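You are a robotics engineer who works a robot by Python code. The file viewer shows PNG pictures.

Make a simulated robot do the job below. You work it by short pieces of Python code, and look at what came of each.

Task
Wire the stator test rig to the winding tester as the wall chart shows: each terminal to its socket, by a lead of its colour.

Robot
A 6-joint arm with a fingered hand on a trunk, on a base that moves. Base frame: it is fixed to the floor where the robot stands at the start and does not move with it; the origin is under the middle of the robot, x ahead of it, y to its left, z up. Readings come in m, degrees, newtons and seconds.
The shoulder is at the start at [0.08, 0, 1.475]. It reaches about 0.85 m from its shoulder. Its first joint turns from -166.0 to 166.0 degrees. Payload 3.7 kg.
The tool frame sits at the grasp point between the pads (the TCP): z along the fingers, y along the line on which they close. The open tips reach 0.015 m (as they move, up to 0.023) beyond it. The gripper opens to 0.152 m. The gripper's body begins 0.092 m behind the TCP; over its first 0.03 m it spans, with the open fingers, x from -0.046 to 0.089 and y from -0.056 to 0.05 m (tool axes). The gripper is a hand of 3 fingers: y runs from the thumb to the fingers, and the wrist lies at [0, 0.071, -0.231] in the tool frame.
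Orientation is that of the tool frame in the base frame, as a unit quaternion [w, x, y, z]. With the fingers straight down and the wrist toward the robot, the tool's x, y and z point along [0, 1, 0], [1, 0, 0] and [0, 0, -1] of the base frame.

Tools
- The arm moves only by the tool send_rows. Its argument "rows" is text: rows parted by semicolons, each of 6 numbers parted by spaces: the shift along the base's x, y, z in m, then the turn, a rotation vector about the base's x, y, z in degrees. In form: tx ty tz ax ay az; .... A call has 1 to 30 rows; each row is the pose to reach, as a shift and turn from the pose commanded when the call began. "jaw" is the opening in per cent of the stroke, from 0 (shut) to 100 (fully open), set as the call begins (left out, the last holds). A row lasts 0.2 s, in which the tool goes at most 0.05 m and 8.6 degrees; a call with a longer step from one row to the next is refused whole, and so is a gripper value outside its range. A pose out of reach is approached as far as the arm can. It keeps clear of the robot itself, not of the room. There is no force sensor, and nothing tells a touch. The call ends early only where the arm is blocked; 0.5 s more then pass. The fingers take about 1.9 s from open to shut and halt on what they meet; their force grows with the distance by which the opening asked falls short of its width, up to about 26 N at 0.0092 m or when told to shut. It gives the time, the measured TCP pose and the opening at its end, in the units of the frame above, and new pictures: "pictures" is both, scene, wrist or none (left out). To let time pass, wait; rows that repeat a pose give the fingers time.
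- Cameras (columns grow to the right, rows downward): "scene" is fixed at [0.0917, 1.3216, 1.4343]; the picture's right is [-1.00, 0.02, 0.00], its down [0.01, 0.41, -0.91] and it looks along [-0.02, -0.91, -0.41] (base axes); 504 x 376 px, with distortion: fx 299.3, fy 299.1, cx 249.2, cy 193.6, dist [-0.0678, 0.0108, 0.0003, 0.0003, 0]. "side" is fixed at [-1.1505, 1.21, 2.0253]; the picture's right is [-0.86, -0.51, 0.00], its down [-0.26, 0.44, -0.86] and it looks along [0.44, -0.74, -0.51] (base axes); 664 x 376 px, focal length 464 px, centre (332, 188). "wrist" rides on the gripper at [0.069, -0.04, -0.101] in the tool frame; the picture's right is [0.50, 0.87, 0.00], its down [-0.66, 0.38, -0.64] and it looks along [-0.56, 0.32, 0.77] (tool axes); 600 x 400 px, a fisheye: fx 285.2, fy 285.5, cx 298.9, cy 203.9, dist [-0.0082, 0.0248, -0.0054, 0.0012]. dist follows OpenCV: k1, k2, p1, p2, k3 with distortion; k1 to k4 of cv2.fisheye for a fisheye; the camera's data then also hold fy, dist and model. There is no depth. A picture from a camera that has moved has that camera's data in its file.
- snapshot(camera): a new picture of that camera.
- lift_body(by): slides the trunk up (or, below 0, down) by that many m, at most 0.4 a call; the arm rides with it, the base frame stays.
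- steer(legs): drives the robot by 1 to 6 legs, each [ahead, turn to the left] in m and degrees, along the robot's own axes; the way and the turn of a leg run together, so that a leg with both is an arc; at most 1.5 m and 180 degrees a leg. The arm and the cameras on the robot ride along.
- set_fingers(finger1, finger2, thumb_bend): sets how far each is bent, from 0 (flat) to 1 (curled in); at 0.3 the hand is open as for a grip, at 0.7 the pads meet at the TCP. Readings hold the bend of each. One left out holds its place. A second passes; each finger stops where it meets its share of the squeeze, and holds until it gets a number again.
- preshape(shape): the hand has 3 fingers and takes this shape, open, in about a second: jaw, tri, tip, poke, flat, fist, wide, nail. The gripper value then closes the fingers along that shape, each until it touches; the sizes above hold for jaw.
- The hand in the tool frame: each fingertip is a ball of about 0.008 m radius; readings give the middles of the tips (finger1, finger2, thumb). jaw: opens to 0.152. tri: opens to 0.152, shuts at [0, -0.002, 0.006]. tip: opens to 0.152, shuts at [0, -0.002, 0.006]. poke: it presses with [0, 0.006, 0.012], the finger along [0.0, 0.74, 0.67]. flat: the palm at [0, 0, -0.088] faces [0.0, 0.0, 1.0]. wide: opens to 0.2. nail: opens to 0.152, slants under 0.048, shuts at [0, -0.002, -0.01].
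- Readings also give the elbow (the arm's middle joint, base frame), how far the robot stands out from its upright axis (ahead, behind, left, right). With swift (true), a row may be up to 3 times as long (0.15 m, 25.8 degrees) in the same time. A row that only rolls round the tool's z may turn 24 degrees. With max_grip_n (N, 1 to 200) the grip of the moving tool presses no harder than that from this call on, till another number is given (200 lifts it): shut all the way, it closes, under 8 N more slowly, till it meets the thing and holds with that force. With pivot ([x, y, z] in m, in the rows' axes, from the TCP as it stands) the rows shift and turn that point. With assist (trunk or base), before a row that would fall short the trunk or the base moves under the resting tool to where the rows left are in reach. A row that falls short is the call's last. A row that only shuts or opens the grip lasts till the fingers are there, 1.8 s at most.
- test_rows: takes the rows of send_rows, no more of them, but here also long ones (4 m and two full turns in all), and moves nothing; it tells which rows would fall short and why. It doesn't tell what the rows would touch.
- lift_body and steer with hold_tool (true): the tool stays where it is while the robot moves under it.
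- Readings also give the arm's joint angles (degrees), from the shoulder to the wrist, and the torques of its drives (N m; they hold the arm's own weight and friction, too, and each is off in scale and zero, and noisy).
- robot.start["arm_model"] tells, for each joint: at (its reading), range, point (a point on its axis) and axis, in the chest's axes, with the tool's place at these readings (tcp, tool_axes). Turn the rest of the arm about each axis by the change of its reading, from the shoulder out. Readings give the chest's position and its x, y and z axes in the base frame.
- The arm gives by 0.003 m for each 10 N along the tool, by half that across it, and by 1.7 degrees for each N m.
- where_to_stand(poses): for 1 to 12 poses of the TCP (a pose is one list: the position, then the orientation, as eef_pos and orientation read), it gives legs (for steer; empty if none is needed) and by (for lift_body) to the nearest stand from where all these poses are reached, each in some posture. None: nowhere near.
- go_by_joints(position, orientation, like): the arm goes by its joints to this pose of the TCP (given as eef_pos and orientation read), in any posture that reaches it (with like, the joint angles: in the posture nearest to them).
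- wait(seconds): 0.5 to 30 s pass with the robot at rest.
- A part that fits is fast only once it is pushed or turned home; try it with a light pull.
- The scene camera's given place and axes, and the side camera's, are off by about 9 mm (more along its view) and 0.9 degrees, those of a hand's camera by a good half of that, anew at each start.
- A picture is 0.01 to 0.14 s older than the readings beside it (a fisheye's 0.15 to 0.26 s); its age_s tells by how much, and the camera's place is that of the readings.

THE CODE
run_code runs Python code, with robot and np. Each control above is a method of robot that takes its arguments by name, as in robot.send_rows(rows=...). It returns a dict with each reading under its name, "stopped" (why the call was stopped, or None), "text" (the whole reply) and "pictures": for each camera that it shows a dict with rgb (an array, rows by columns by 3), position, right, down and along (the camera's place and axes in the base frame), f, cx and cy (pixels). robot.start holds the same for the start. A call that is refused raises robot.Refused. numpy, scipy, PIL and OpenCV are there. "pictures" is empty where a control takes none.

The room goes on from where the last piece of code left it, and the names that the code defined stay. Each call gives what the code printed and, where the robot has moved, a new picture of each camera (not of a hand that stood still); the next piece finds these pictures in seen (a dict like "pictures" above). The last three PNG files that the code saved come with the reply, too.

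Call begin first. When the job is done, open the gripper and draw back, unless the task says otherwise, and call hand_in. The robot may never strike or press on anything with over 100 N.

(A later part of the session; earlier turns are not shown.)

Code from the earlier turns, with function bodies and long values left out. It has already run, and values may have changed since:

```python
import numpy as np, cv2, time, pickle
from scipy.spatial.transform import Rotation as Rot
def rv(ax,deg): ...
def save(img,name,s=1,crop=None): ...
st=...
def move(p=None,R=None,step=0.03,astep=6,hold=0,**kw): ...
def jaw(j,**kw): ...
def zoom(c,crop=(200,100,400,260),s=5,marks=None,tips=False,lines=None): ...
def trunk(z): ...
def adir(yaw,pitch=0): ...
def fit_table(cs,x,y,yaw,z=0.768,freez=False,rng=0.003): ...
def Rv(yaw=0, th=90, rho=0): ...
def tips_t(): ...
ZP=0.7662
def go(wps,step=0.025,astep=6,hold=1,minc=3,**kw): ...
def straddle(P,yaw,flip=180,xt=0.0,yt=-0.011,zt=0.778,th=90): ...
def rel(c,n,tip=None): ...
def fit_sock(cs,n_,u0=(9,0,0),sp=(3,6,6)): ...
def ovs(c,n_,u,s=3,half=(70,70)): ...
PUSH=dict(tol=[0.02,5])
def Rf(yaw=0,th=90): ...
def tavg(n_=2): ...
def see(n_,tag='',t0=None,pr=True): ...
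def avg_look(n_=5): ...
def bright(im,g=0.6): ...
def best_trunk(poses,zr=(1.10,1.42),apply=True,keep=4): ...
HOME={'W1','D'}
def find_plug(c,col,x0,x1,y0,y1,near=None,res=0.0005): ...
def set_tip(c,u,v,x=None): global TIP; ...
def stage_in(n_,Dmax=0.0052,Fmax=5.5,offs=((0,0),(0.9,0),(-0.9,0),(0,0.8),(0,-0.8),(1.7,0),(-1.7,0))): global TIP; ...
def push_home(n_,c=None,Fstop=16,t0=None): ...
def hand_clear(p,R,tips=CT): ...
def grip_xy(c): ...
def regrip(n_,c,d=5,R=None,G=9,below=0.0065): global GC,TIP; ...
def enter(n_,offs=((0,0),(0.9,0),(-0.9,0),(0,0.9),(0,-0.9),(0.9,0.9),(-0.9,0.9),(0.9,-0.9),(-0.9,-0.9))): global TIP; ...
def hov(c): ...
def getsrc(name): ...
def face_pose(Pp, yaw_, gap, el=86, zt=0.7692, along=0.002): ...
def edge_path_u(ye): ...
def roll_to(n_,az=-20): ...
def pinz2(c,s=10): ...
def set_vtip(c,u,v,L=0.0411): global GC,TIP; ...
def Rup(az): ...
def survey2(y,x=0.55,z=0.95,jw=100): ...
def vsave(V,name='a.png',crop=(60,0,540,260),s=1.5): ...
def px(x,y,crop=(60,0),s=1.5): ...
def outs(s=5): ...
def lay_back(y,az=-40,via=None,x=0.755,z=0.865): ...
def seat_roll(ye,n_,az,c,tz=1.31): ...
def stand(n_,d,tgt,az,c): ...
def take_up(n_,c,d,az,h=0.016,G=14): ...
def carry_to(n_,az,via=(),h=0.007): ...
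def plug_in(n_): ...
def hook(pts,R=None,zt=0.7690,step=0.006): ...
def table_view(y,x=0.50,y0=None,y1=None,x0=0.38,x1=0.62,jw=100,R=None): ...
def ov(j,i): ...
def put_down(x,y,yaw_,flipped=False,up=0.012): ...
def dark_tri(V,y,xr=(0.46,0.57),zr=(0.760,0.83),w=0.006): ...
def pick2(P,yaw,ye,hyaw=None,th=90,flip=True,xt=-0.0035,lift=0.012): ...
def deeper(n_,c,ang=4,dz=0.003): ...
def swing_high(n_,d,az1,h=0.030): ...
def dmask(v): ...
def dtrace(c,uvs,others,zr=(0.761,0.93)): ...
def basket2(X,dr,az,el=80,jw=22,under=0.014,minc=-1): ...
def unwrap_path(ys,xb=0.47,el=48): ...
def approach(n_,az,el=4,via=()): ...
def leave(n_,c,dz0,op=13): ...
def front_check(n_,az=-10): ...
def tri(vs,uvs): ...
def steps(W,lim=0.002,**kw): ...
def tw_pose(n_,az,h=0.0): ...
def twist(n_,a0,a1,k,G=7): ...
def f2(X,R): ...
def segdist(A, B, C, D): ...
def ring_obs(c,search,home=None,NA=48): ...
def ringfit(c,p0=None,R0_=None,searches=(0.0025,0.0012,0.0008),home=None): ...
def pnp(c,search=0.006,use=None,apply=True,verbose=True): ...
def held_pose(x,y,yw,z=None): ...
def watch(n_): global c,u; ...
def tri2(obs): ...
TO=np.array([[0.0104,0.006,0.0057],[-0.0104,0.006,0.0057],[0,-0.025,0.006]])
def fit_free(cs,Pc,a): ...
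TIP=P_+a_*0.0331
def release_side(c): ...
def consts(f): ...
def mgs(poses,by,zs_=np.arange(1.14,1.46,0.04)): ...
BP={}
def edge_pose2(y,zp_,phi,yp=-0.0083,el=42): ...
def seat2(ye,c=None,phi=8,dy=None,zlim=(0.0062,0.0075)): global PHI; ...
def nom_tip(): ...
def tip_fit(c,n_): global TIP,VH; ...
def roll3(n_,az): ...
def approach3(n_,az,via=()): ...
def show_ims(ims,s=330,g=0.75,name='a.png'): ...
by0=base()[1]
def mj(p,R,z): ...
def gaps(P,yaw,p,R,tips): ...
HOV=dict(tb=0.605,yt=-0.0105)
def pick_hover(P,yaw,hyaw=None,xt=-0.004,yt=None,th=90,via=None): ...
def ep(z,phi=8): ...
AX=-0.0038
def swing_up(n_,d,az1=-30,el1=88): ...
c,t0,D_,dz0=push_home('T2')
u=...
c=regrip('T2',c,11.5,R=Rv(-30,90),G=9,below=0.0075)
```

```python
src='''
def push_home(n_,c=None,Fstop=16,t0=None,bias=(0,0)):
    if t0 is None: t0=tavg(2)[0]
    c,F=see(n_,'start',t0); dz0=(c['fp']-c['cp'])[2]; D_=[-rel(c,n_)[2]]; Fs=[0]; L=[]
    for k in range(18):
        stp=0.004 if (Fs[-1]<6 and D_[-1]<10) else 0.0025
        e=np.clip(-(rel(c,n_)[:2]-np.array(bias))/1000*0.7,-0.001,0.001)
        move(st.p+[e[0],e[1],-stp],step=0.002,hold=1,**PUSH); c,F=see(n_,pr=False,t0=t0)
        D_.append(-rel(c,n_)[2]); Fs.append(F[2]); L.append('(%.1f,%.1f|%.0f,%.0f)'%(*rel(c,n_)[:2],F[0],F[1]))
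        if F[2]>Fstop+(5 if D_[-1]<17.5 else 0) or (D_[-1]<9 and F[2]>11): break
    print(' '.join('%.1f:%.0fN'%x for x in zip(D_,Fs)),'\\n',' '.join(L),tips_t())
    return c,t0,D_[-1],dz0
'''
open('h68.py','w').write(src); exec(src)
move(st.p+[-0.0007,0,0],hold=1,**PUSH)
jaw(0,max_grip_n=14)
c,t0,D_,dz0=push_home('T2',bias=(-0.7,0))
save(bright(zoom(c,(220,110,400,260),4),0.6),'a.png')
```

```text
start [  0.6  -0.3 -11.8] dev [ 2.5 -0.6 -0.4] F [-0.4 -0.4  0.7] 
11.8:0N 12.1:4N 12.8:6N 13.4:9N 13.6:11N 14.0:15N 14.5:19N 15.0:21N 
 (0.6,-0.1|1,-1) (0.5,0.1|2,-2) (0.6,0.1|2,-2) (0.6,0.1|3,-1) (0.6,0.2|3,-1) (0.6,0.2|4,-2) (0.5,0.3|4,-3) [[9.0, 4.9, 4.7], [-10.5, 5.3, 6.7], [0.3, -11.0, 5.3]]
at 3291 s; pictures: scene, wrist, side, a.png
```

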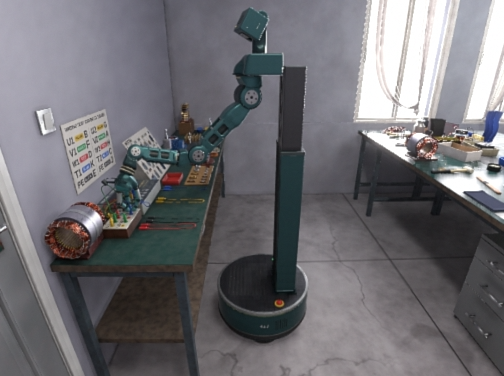

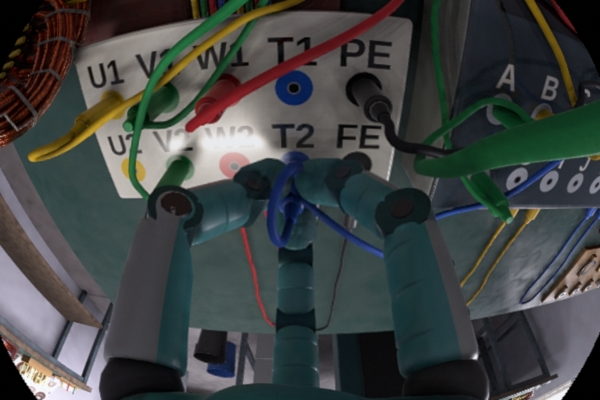

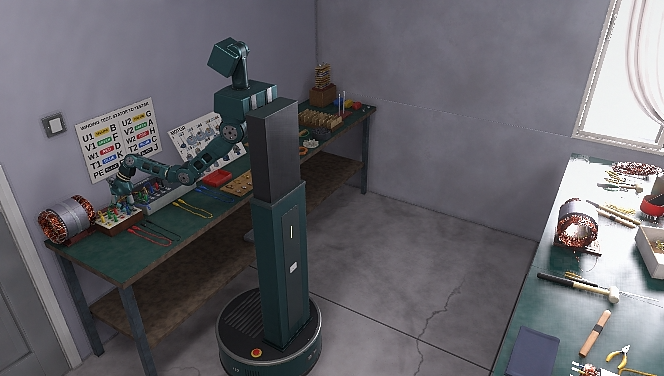

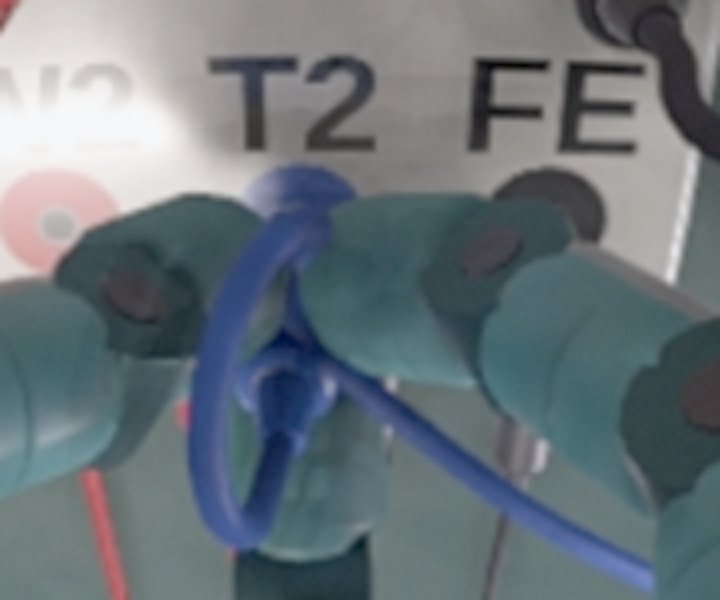

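```python
p0=st.p.copy(); print((c['fp']-c['cp'])*1000, rv(c['fR']@st.R.T) if False else Rot.from_matrix(c['fR']@st.R.T).as_rotvec()*57.3)
for o in ((0.0025,0),(0.0025,0.0025),(0,0.0025),(0,-0.0025),(0.005,0),(0,0)):
    move(p0+[o[0],o[1],0],step=0.002,hold=1,**PUSH); c,F=see('T2',str(o),t0)
    if -rel(c,'T2')[2]>18: break
print(tips_t())
```

```text
[ 7.7051 -0.1336 13.8259] [ 0.6482 -1.2976 -0.3097]
(0.0025, 0) [  0.7  -0.2 -17.2] dev [ 5.7 -0.6 11.6] F [ 1.5 -0.7 14.4] 
(0.0025, 0.0025) [  0.1   0.4 -19.3] dev [ 5.4 -2.2  9.5] F [ 1.6 -5.9 15.1] 
[[8.0, 5.2, 5.3], [-10.8, 5.6, 6.0], [0.3, -11.0, 5.3]]
at 3294 s; pictures: scene, wrist, side
```

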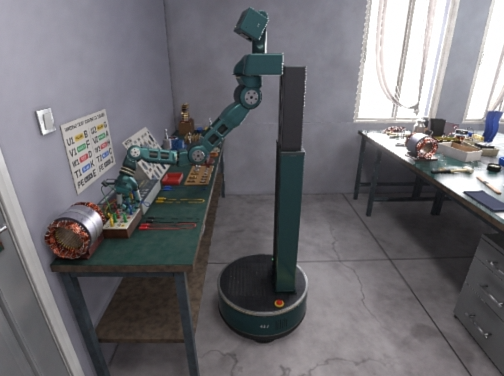

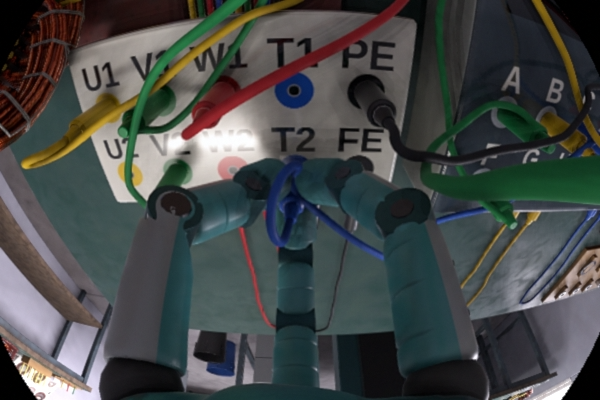

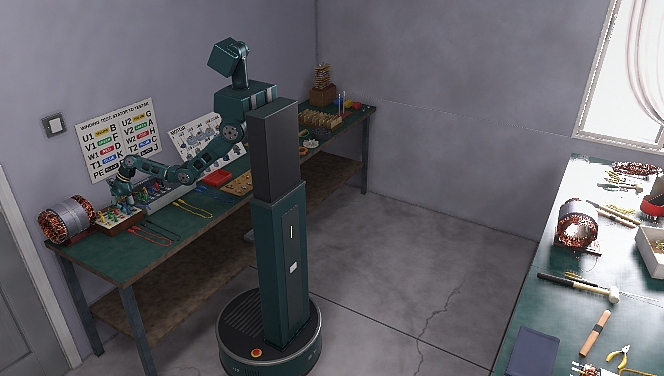

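```python
p0=st.p+[0,-0.0015,0]
for o in ((0,0,-0.0025),(0.0015,0,-0.0025),(0,0.001,-0.004),(0,-0.001,-0.004)):
    move(p0+np.array(o),step=0.002,hold=1,**PUSH); c,F=see('T2',str(o),t0)
    if F[2]>22: break
print(tips_t())
```

```text
(0, 0, -0.0025) [  0.4   0.4 -19.6] dev [ 5.5 -0.9 11.7] F [ 0.9 -2.8 19.6] 
(0.0015, 0, -0.0025) [  0.8   0.4 -19.7] dev [ 4.4 -0.9 11.6] F [-1.1 -4.5 18.8] 
(0, 0.001, -0.004) [  0.9   0.6 -19.9] dev [ 5.9 -1.6 12.9] F [-0.  -5.5 20.6] 
(0, -0.001, -0.004) [  0.8   0.2 -20. ] dev [ 5.8 -0.1 12.9] F [ 0.4 -1.  20.3] 
[[7.9, 4.2, 4.9], [-11.3, 5.8, 4.8], [0.3, -11.0, 5.3]]
at 3298 s; pictures: scene, wrist, side
```

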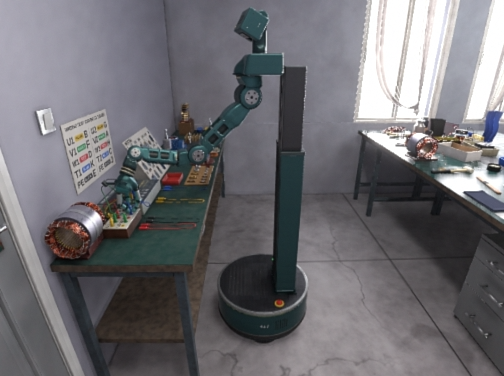

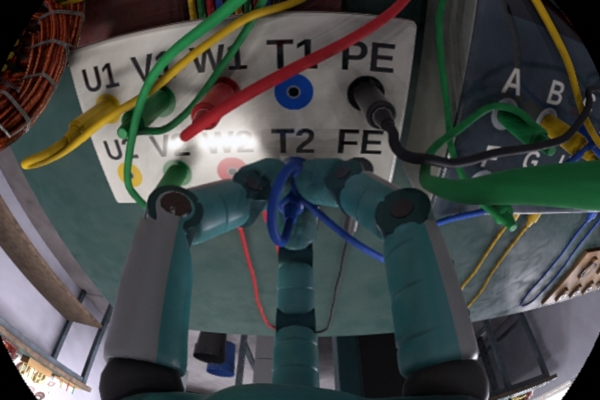

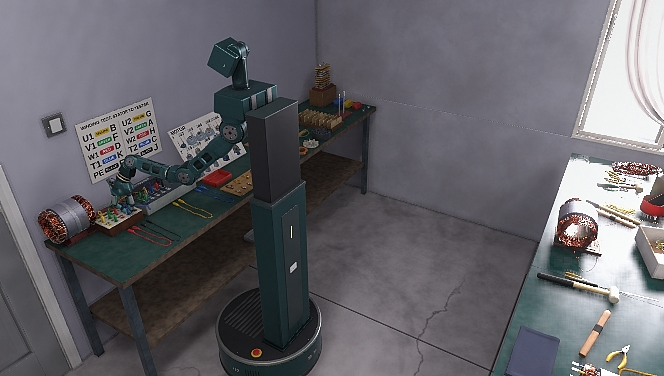

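```python
src='''
def let_go(n_,c,dz0=0,op=13,up=0.028):
    d=c['fp']-c['cp']; lat=d[:2]-np.clip(d[:2],-0.0015,0.0015)
    move(st.p+[lat[0],lat[1],max(0,d[2]-dz0-0.0005)],step=0.005,hold=1,**PUSH); jaw(op); move(st.p+[0,0,up],step=0.008,hold=1); HOME.add(n_)
'''
open('h69.py','w').write(src); exec(src)
c=leave('T2',c,dz0,op=15)
```

```text
at 3305 s; pictures: scene, wrist, side, a.png
```

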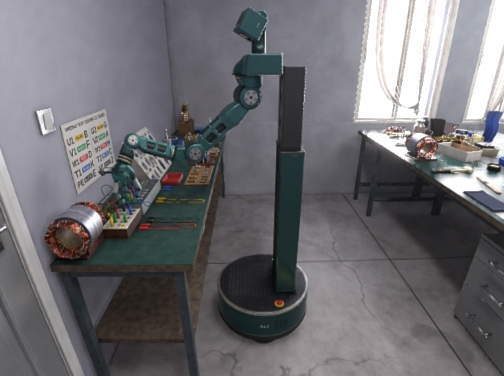

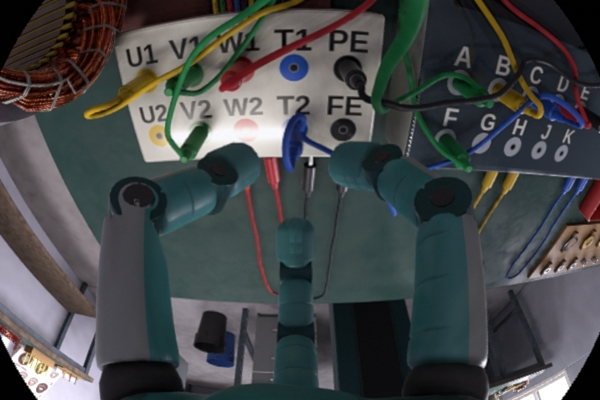

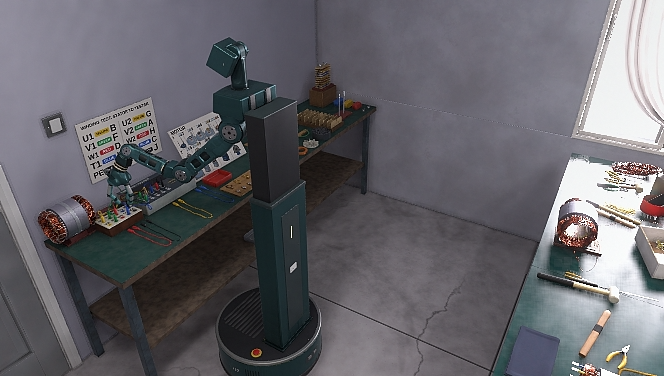

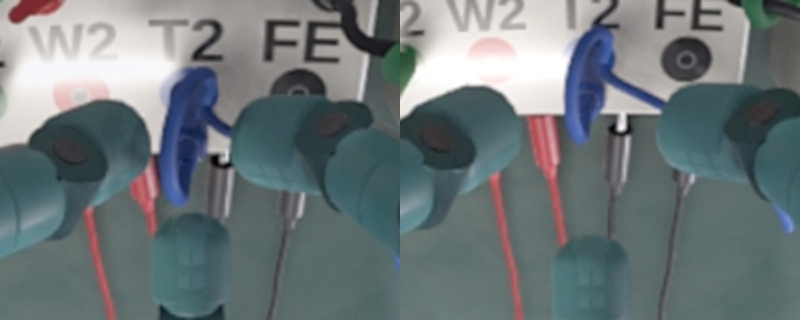

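```python
move(st.p+[-0.01,0,0.015],step=0.008,hold=1)
r_=front_check('T2')
c=avg_look(3); pnp(c); u,s_=fit_sock([c],'T2',u0=(18,0,0),sp=(2,1,1)); print(u,s_)
```

```text
pnp holes 8 ring (526, 543) true-cmd [ 1.2 -0.6 -1.2] [-0.03 -0.04  0.16]
pnp holes 8 ring (523, 543) true-cmd [ 1.3 -0.5 -1.1] [-0.03 -0.03  0.15]
[23.042   7.7872 -2.7172] 3.1302565589645326
at 3312 s; pictures: scene, wrist, side, b.png
```

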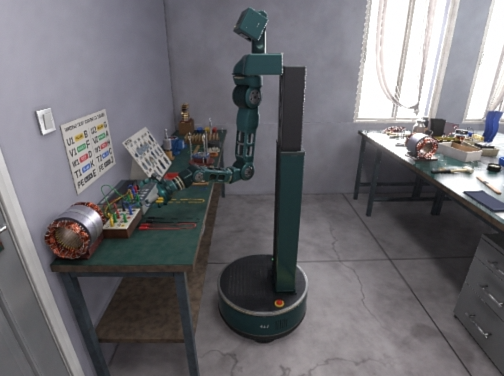

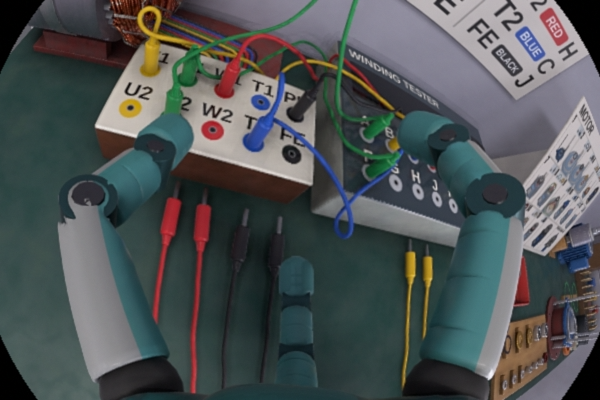

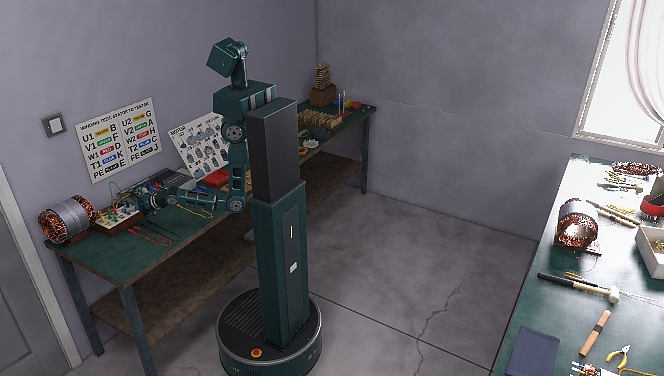

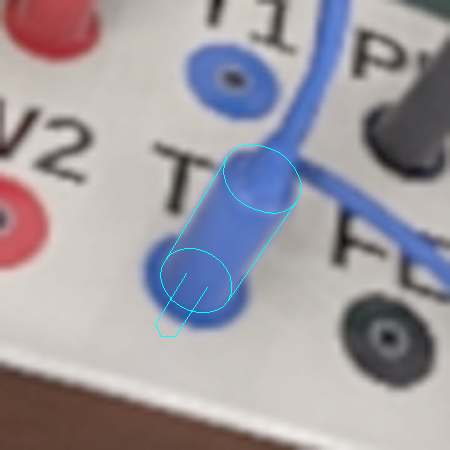

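```python
go([([0.50,0.05,0.92],Rv(-5,35))],step=0.03)
trunk(1.34)
c=table_view(-0.19,x=0.50)
for k,y in enumerate((-0.215,-0.249)):
    BP[k]=find_plug(c,'blue',0.48,0.58,y-0.03,y+0.03,near=(0.535,y,0.012))
P,yaw=BP[0]
TP=np.array([[0.0085,0.0048,0.0055],[-0.008,0.0042,0.0055],[0,-0.0275,0.0056]])
for hy in (6,10,14):
    for th in (87,84):
        p,R=straddle(P,hy,xt=-0.0055,yt=-0.013,zt=0.770,th=th); print(hy,th,hand_clear(p,R,TP),np.array(gaps(P,yaw,p,R,TP)))
```

```text
pnp holes 0 ring (73, 73) true-cmd [-0.3 -0.3  1. ] [-0.11  0.26 -0.11]
found [ 0.5347 -0.2144  0.7662] yaw -0.0 scores 0.24 3.52
found [ 0.5345 -0.2482  0.7662] yaw -0.1 scores 0.23 3.47
6 87 (-0.5, 'kn1', 'tester') [2.3 3.4 1. ]
6 84 (2.3, 'kn1', 'tester') [2.3 3.4 1. ]
10 87 (2.2, 'kn1', 'tester') [1.3 3.4 1.2]
10 84 (4.9, 'kn1', 'tester') [1.3 3.4 1.2]
14 87 (5.1, 'kn1', 'tester') [0.3 3.3 1.4]
14 84 (7.7, 'kn1', 'tester') [0.3 3.3 1.4]
at 3319 s; pictures: scene, wrist, side, a.png
```

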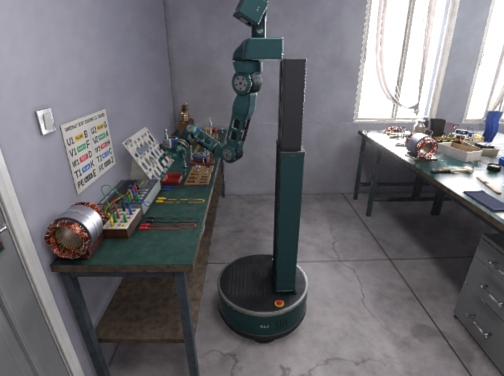

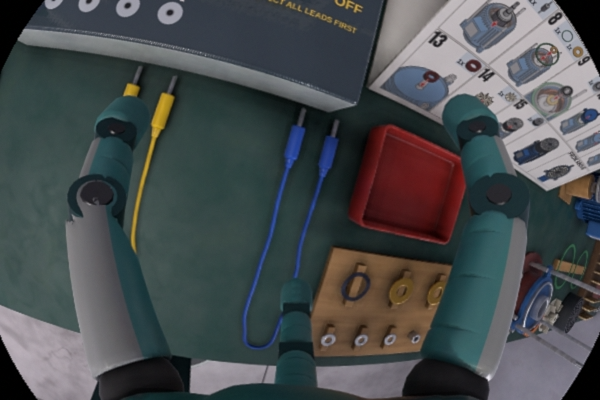

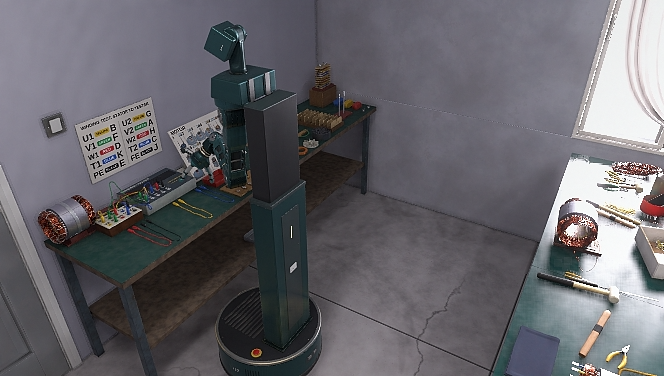

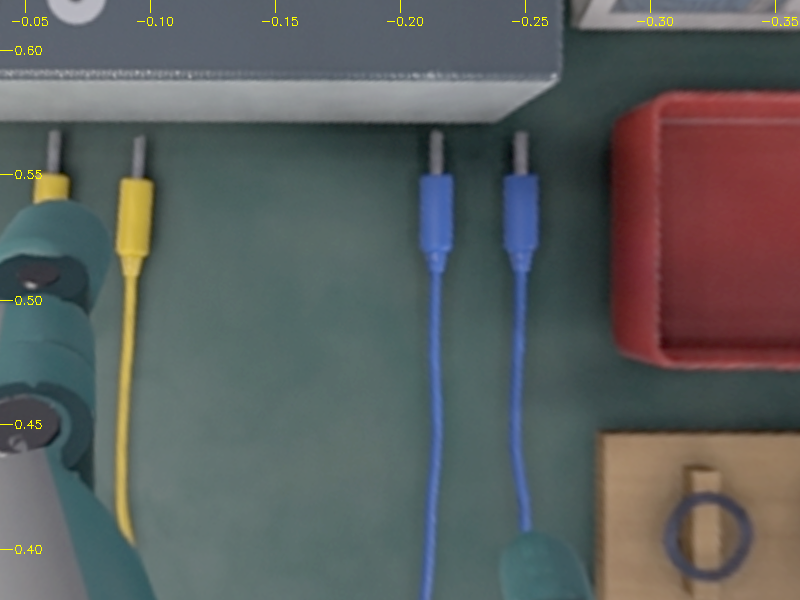

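```python
HOV.update(tb=0.597,yt=-0.0125)
c,held=pick2(P,yaw,-0.16,hyaw=10,th=85,xt=-0.0055); print(held,AX)
```

```text
trunk 1.34 margin 34 (now 1.34: 34)
plug [ 0.5353 -0.2147  0.7662] yaw -0.3 score 3.17
clearance at surface (3.1, 'kn1', 'tester')
down at 0.7681595098277239 [0.7703 0.7722 0.7719] [-1.7 -0.3  5.3]
plug [ 0.5366 -0.215   0.7662] yaw -0.1 score 3.28 tool [ -5.5 -12.6  10.5]
[[7.6, 4.0, 6.8], [-4.8, 3.8, 7.3], [-0.2, -20.8, 4.6]]
[[7.6, 4.0, 6.8], [-4.8, 3.8, 7.3], [0.5, -20.0, 5.5]]
HELD
[[7.6, 4.0, 6.8], [-4.8, 3.8, 7.3], [0.5, -20.0, 5.5]]
gap 23.9
[[7.6, 4.0, 6.8], [-4.8, 3.8, 7.3], [0.5, -20.0, 5.5]] [-8.8 25.7]
True -0.005516670082354693
at 3351 s; pictures: scene, wrist, side, a.png
```

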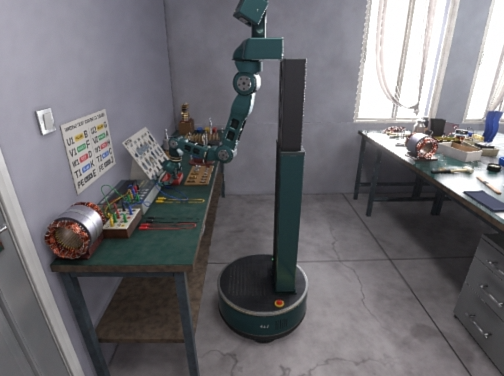

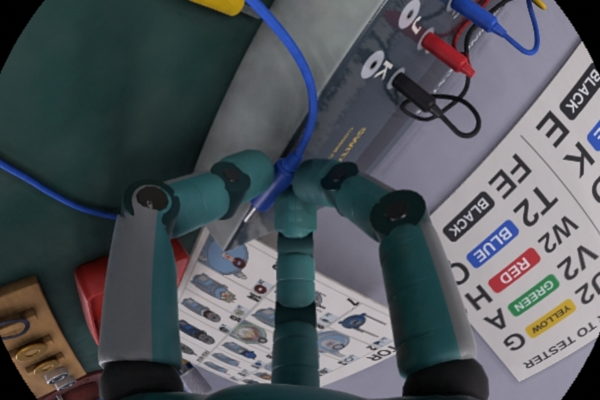

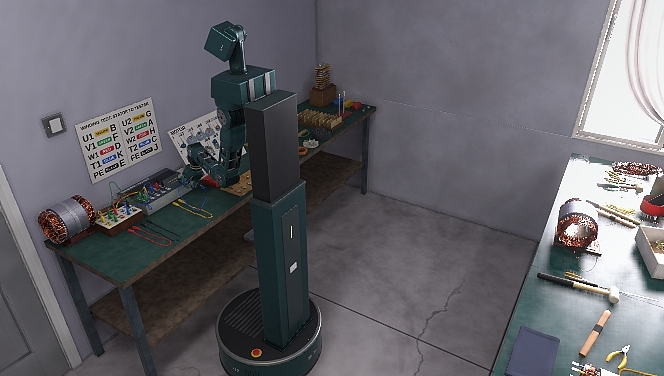

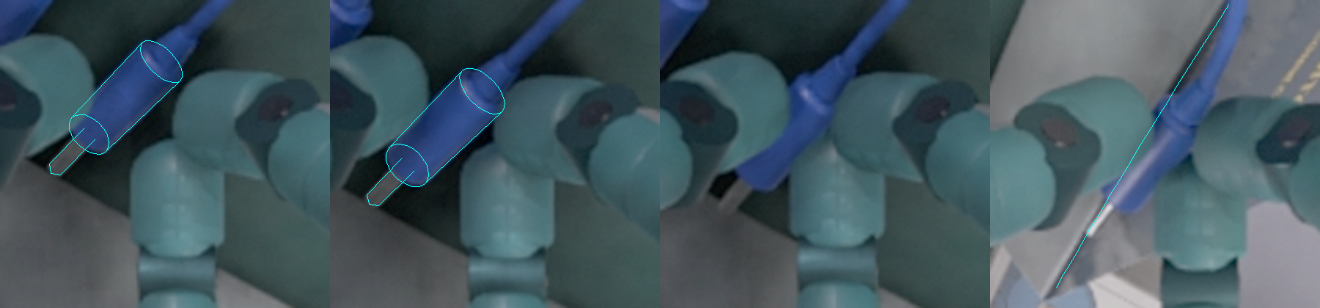

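```python
c,ims,ok=seat2(-0.16,c=c,phi=8); show_ims(ims)
if ok:
    move(st.p+[-0.01,0,0.005],step=0.005); trunk(1.32); c=roll3('K',-20)
```

```text
edge offset -1.2 rel -0.5
z 10.5 [-0.6 -0.3 -0.3] [[7.6, 4.0, 6.8], [-4.8, 3.8, 7.3], [0.5, -20.0, 5.5]]
z 9.0 [-1.6 -0.4 -2.2] [[7.6, 4.0, 6.8], [-4.8, 3.8, 7.3], [0.5, -20.0, 5.5]]
z 7.5 [-1.3  0.1 -3.5] [[7.6, 4.0, 6.8], [-4.8, 3.8, 7.3], [0.5, -20.0, 5.5]]
contact at 9.3
to 6.2
[[7.0, 3.8, 5.5], [-4.8, 3.8, 7.3], [0.2, -19.6, 6.1]]
SEATED gap 23.4
pnp holes 0 ring (188, 200) true-cmd [ 1.1 -0.3 -1.3] [-0.16  0.22  0.04]
[[7.0, 3.8, 5.5], [-4.8, 3.8, 7.3], [0.2, -19.6, 6.1]]
VH [ -6.2  -8.1   6.2 -78.   -2. ] score 2.52 TIP [-38.4  -9.2  12.9] px [246.7 224.3] [-9.4  3.5  5.3]
grid origin 230 202 scale 10
at 3368 s; pictures: scene, wrist, side, a.png, b.png
```

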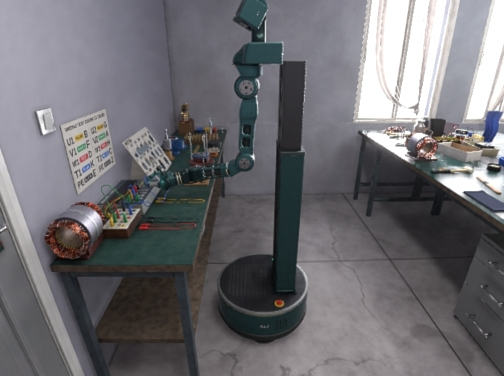

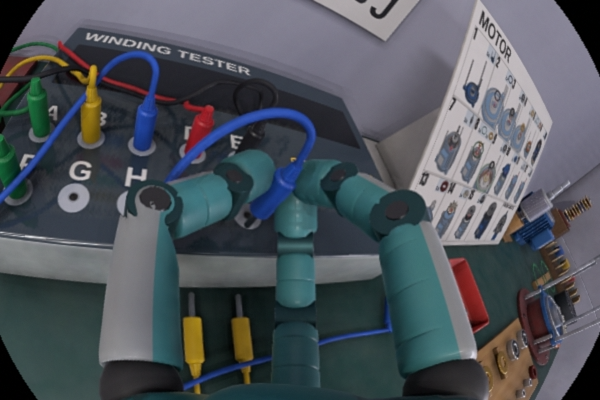

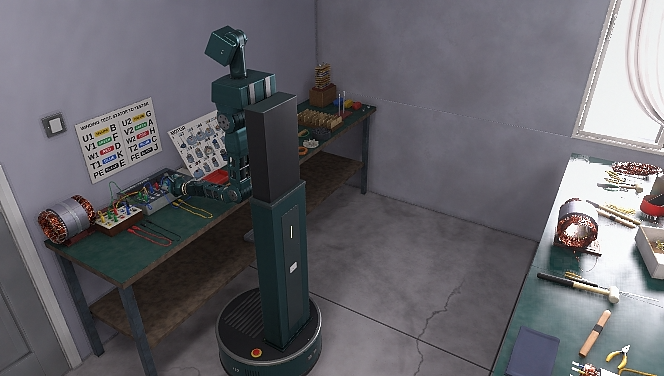

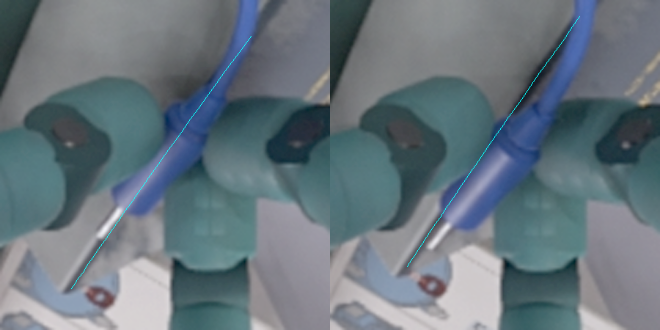

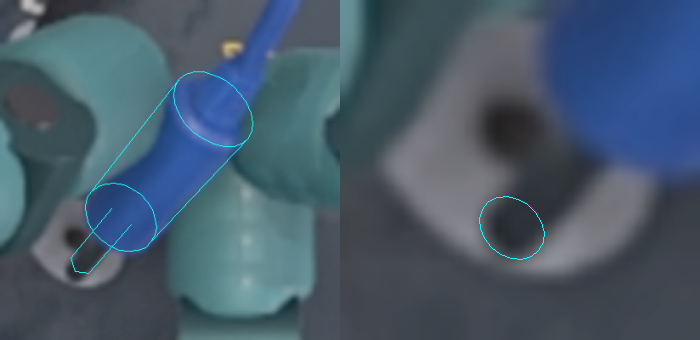

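```python
set_tip(c,246.9,224.3,-0.0381)
R=Rv(-20,12); X=st.p+st.R@TIP; move(X-R@TIP,R,hold=1)
c,ims,d=stage_in('K',Dmax=0.0068,Fmax=4.5)
show_ims(ims,300,0.7,'b.png')
if d>0.0058: c,u=stand('K',d,'K',-30,c)
```

```text
TIP [-38.1  -9.2  12.7]
servo 2 [-0.1 -0.3  0.9]
dn [-0.1  0.2 -0.9] dev [ 0.7 -0.1 -1.8] F [ 0.8 -0.1  0.6] 
dn [-0.1  0.1 -2.5] dev [ 0.7 -0.1 -1.6] F [-0.3 -0.2 -0.2] 
dn [ 0.1 -0.  -4.1] dev [ 0.8 -0.2 -1.4] F [ 2.1 -0.8  0.4] 
dn [ 0.  -0.1 -5.4] dev [ 0.8 -0.3 -1. ] F [-0.7 -0.9  3.2] 
dn [ 0.1 -0.  -6.5] dev [ 0.8 -0.2 -0.2] F [-2.2 -0.3  5.8] 
STAGED (0, 0) depth 6.5 [[7.0, 3.8, 5.5], [-4.8, 3.8, 7.3], [0.2, -19.6, 6.1]]
trunk 1.34 margin 26 (now 1.32: 23)
standing [5.9 0.2 3. ] score 2.52
pnp holes 0 ring (229, 233) true-cmd [ 1.8 -0.3 -1.9] [ 0.04  0.07 -0.12]
at 3392 s; pictures: scene, wrist, side, b.png, a.png
```

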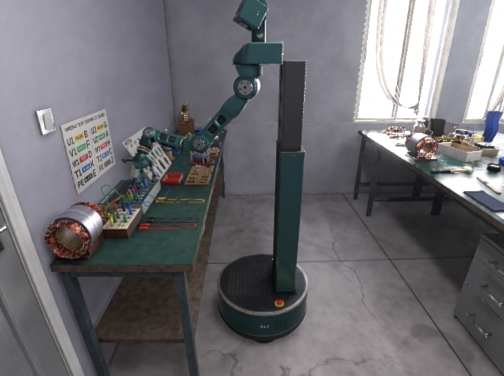

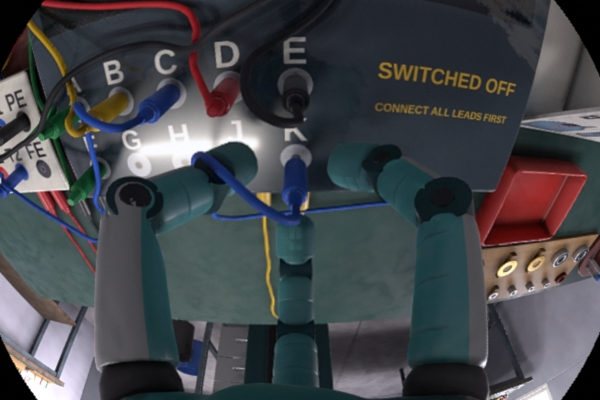

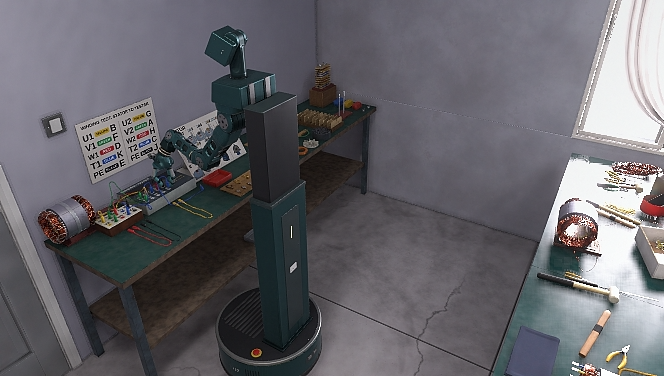

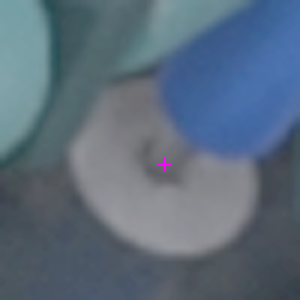

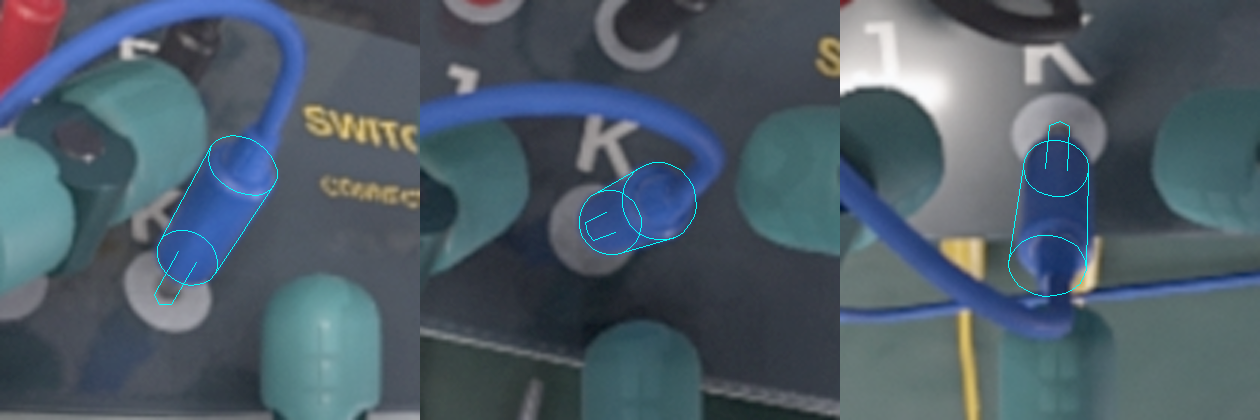

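```python
src='''
def push_home(n_,c=None,Fstop=16,t0=None):
    if t0 is None: t0=tavg(2)[0]
    c,F=see(n_,'start',t0); dz0=(c['fp']-c['cp'])[2]; D_=[-rel(c,n_)[2]]; Fs=[0]; L=[]; wig=0
    def step(dv):
        nonlocal c,F
        move(st.p+np.array(dv),step=0.002,hold=1,**PUSH); c,F=see(n_,pr=False,t0=t0)
        D_.append(-rel(c,n_)[2]); Fs.append(F[2]); L.append('(%.1f,%.1f)'%tuple(rel(c,n_)[:2]))
    for k in range(20):
        stp=0.004 if (Fs[-1]<6 and D_[-1]<10) else 0.0025
        l=rel(c,n_)[:2]; e=np.clip(-(l-np.clip(l,-1.1,1.1))/1000*1.5,-0.001,0.001)
        step([e[0],e[1],-stp])
        if D_[-1]<9 and F[2]>11: break
        if F[2]>Fstop:
            if D_[-1]>19 or wig>=2: break
            wig+=1; L.append('W')
            for dv in ((0.0015,0),(-0.0015,0.0015),(-0.0015,-0.0015),(0.0015,-0.0015),(0,0.0015)):
                step([dv[0],dv[1],0])
    print(' '.join('%.1f:%.0fN'%x for x in zip(D_,Fs)),'\\n',' '.join(L),tips_t())
    return c,t0,D_[-1],dz0
'''
open('h70.py','w').write(src); exec(src)
c=regrip('K',c,6.2,R=Rv(-30,90),G=9)
jaw(0,max_grip_n=14)
c,t0,D_,dz0=push_home('K')
save(bright(zoom(c,(220,110,400,260),3),0.6),'b.png')
if D_>19: c=leave('K',c,dz0,op=13)
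```

```text
grip off [ 0.7 -1.4] r 12.6 [[11.7, 6.8, 7.5], [-10.7, 5.6, 5.7], [0.5, -12.1, 8.0]]
grip off [0.1 0.2] r 12.6 [[11.7, 6.8, 7.5], [-10.6, 6.0, 7.4], [0.5, -12.1, 8.0]]
TIP [ 0.7  0.9 47. ] lean 0.8 [[11.1, 5.6, 6.2], [-9.7, 5.5, 5.7], [0.8, -11.4, 7.5]]
start [-0.  -0.1 -6.3] dev [ 1.5 -0.1 -1.3] F [ 0.4  0.3 -0.9] 
6.3:0N 7.7:4N 12.4:3N 13.2:6N 14.2:7N 15.2:11N 19.0:9N 19.7:11N 20.0:14N 20.3:18N 
 (0.5,-0.3) (0.2,0.1) (0.4,-0.0) (0.4,-0.0) (0.5,-0.0) (0.3,0.0) (0.6,0.1) (0.7,0.2) (0.8,0.2) [[10.3, 6.4, 6.3], [-8.0, 5.9, 4.8], [-0.6, -11.1, 6.0]]
at 3424 s; pictures: scene, wrist, side, b.png, a.png
```

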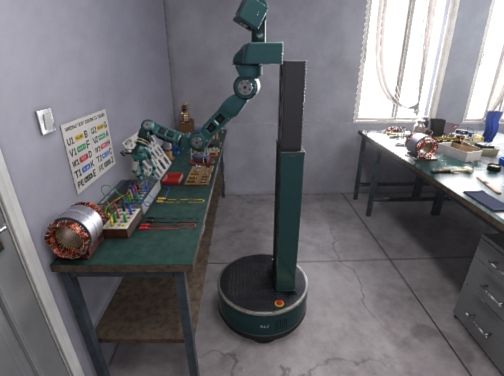

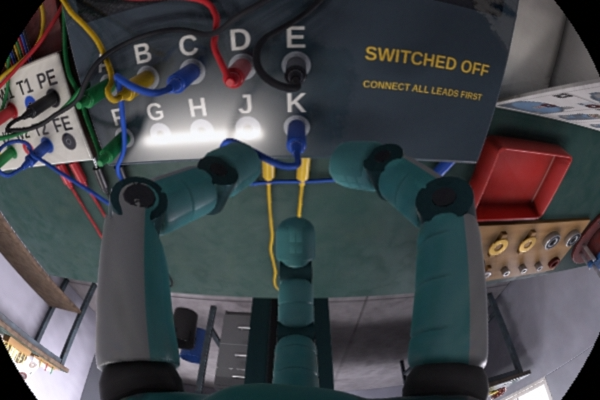

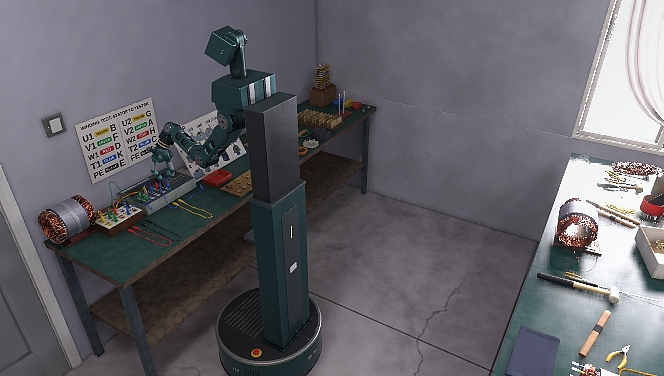

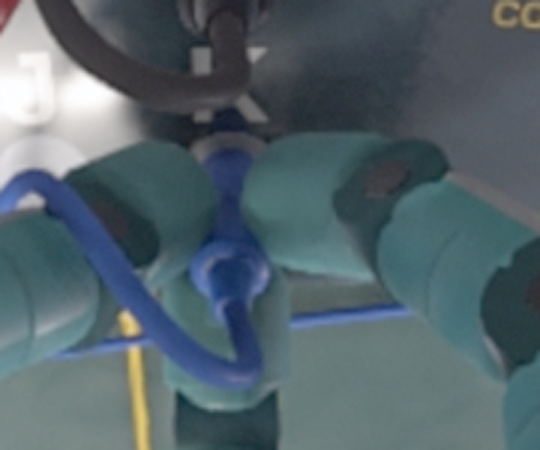

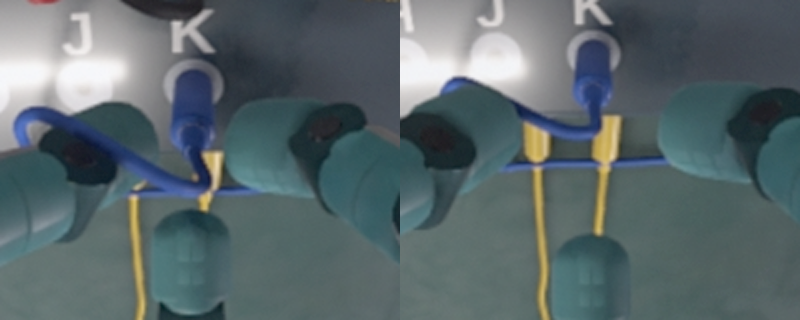

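```python
move(st.p+[0,-0.005,0.025],step=0.008,hold=1)
r_=front_check('K')
c=table_view(-0.17,x=0.50)
P,yaw=find_plug(c,'blue',0.47,0.58,-0.285,-0.19,near=(0.535,-0.245,0.025))
```

```text
pnp holes 0 ring (229, 230) true-cmd [ 0.8  0.  -2.2] [0.16 0.05 0.1 ]
pnp holes 0 ring (83, 84) true-cmd [ 1.   1.1 -1.2] [0.   0.19 0.  ]
found [ 0.5324 -0.2403  0.7662] yaw 144.4 scores 0.22 2.45
at 3434 s; pictures: scene, wrist, side, b.png, a.png
```

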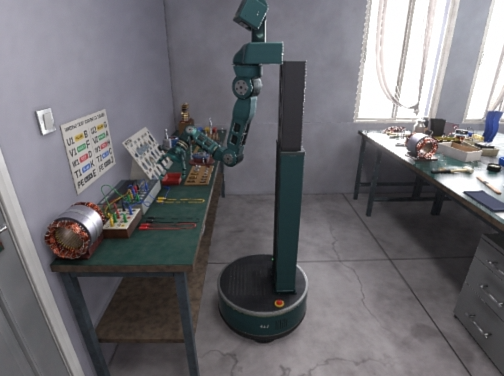

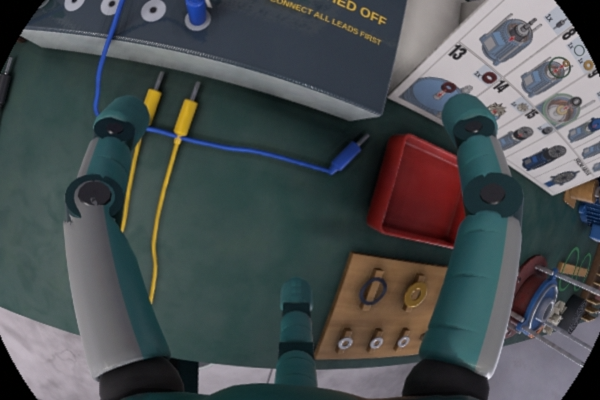

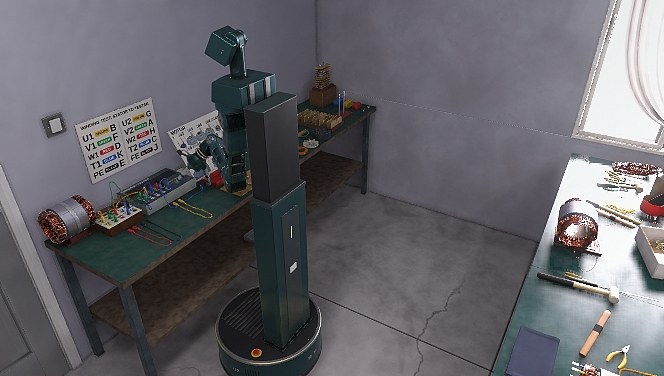

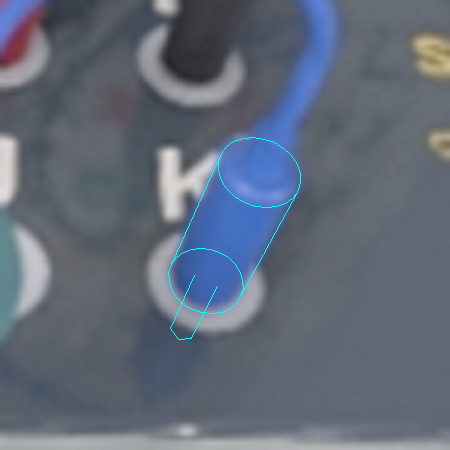

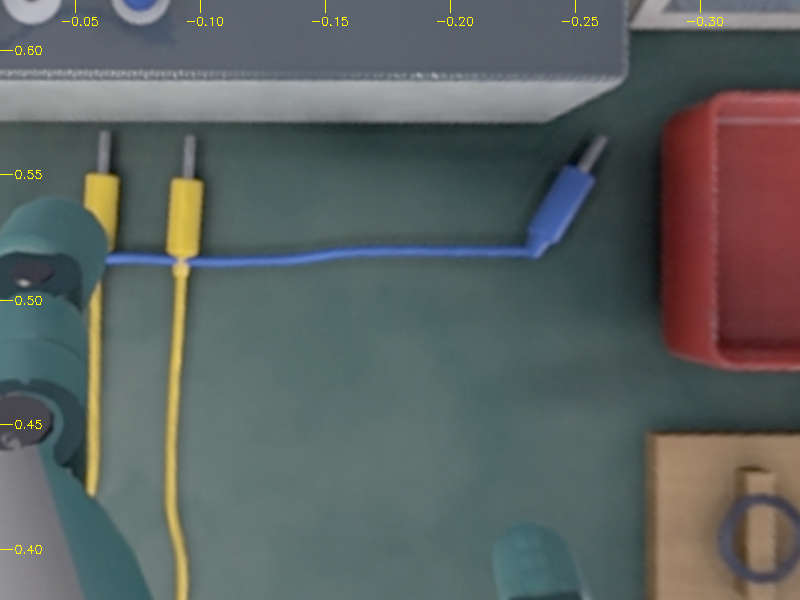

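```python
P,yaw,s_=fit_table([c],0.5385,-0.2445,-34,z=ZP); print(P,yaw,s_)
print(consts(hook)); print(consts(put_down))
for yw in (-45,-35,-25,-15):
    print(yw,[mgs([straddle([x,-0.21,0],yw,xt=-0.005,yt=-0.0105,zt=z,th=87) for z in (0.808,0.765)],by0) for x in (0.47,0.49,0.51)],hand_clear(*straddle([0.50,-0.21,0],yw,xt=-0.005,yt=-0.0105,zt=0.77,th=87),TO))
```

```text
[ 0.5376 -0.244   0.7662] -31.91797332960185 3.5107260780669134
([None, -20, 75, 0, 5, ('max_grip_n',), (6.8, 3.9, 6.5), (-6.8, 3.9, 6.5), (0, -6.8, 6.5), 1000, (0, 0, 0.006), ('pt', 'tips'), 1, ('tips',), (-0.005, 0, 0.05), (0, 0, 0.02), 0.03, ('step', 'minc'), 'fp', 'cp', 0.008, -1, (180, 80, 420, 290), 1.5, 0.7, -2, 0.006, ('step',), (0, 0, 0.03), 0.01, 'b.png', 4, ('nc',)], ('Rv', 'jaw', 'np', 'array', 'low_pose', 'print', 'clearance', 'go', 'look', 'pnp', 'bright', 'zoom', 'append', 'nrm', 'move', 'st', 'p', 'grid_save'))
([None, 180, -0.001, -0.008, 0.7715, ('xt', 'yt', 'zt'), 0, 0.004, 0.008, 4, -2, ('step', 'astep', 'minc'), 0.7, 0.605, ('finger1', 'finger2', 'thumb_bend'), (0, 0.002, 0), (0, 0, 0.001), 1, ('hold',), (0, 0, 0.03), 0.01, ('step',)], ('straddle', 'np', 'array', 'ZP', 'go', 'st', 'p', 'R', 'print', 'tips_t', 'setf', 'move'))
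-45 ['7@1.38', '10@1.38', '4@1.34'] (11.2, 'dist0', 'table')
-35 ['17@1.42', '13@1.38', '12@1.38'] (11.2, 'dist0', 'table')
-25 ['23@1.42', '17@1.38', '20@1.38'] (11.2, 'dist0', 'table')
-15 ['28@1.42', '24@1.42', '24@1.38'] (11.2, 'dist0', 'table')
at 3434 s; pictures: none, as the robot has not moved
```

```python
trunk(1.38)
hook([(0.541,-0.193),(0.452,-0.190)],R=Rv(-25,60))
c=table_view(-0.17,x=0.50)
```

```text
[(7.1, 'dist1', 'table')]
pnp holes 0 ring (31, 31) true-cmd [ 0.5 -0.5  0.5] [0.04 0.03 0.08]
pnp holes 0 ring (100, 100) true-cmd [0.3 0.2 1.1] [ 0.39 -0.11 -0.16]
at 3453 s; pictures: scene, wrist, side, b.png, a.png
```

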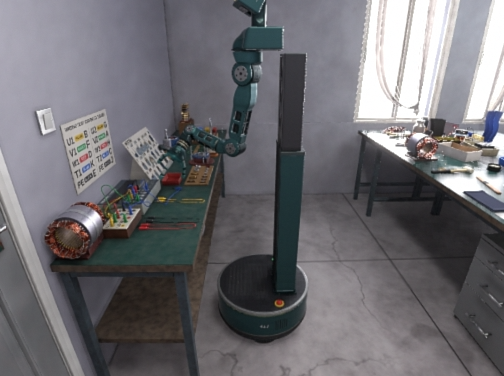

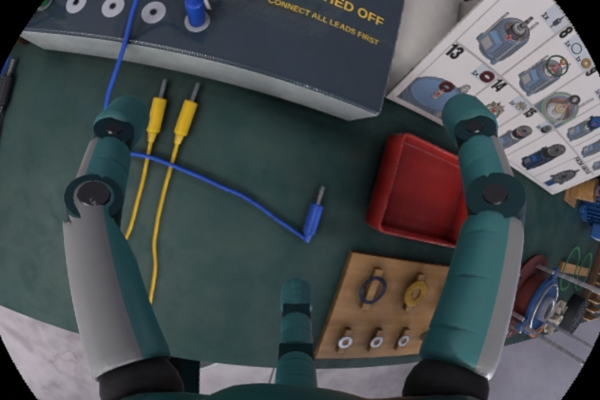

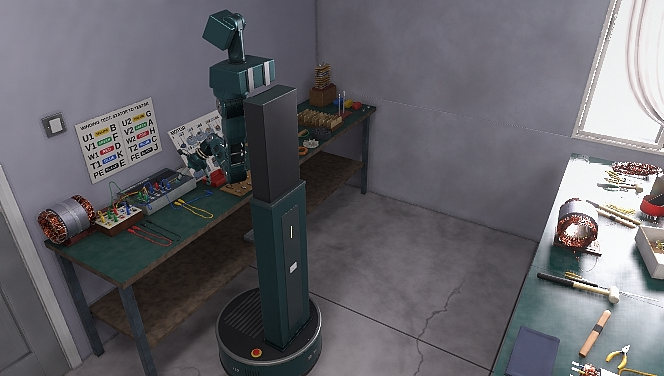

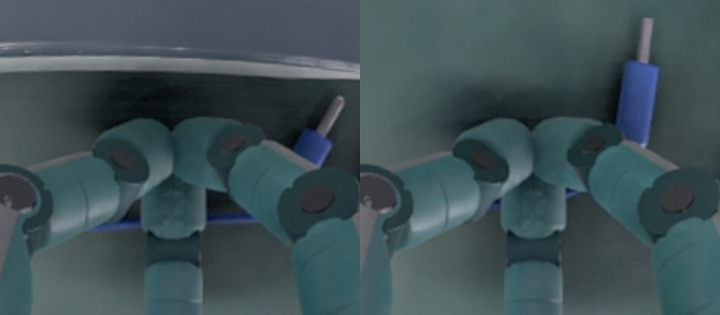

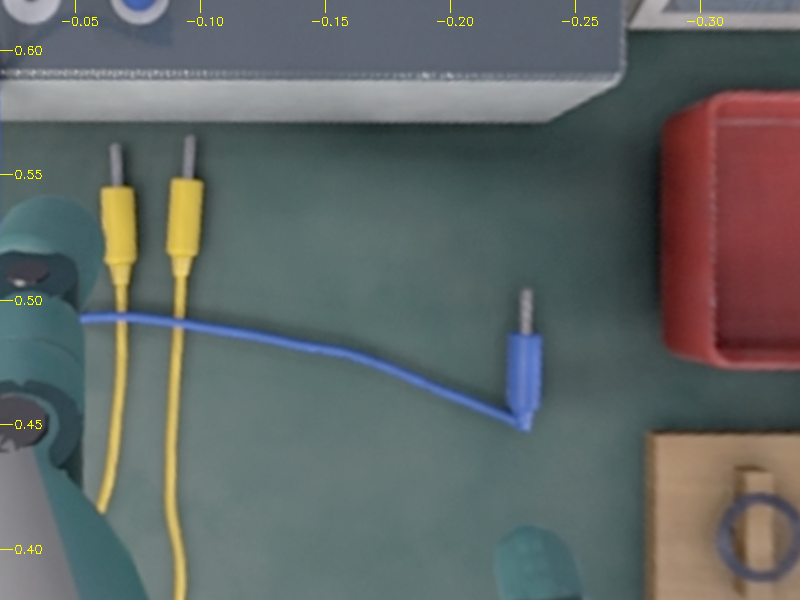

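```python
P,yaw=find_plug(c,'blue',0.43,0.52,-0.27,-0.19,near=(0.471,-0.229,0.012))
TCL=np.array([[0.0068,0.0039,0.0065],[-0.0068,0.0039,0.0065],[0,-0.0068,0.0065]])
def turn_poses(P,yaw,yaw1,side=1,gap=0.005,el=84,n=5,zt=0.7695,along=0.007,shift=(0,0)):
    # side=1: fingers on the plug's left, push its nose to the right
    Q=P[:2]-adir(yaw)[:2]*0.021; W=[]
    for k,f in enumerate([0]+list(np.linspace(0,1,n))):
        ps=yaw+(yaw1-yaw)*f; a=adir(ps)[:2]; nl=np.array([-a[1],a[0]])*side
        X=Q+np.array(shift)*f+a*(0.021+along)+nl*(0.0135+(gap if k==0 else 0))
        R=Rv(ps,el) if side>0 else Rf(ps,el)
        p=np.r_[X,zt]-R@np.array([0,0.0039,0.0065]); p[2]+=zt-(p+TCL@R.T)[:,2].min(); W.append((p,R))
    return W
W=turn_poses(P,yaw,-42)
print([hand_clear(p,R,TCL) for p,R in W[::2]],[np.round(p,3) for p,R in W])
jaw(0,max_grip_n=5)
best_trunk([W[0],W[-1],(W[0][0]+[0,0,0.04],W[0][1]),(W[-1][0]+[0,0,0.03],W[-1][1]),(st.p,st.R)],zr=(1.25,1.47))
```

```text
found [ 0.4715 -0.2295  0.7662] yaw -2.0 scores 0.21 3.40
[(10.9, 'dist1', 'table'), (10.9, 'dist1', 'table'), (10.9, 'dist1', 'table')] [array([ 0.479, -0.207,  0.777]), array([ 0.478, -0.212,  0.777]), array([ 0.481, -0.217,  0.777]), array([ 0.482, -0.223,  0.777]), array([ 0.483, -0.228,  0.777]), array([ 0.482, -0.234,  0.777])]
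trunk 1.42 margin 20 (now 1.38: 12)
at 3460 s; pictures: scene, wrist, side
```

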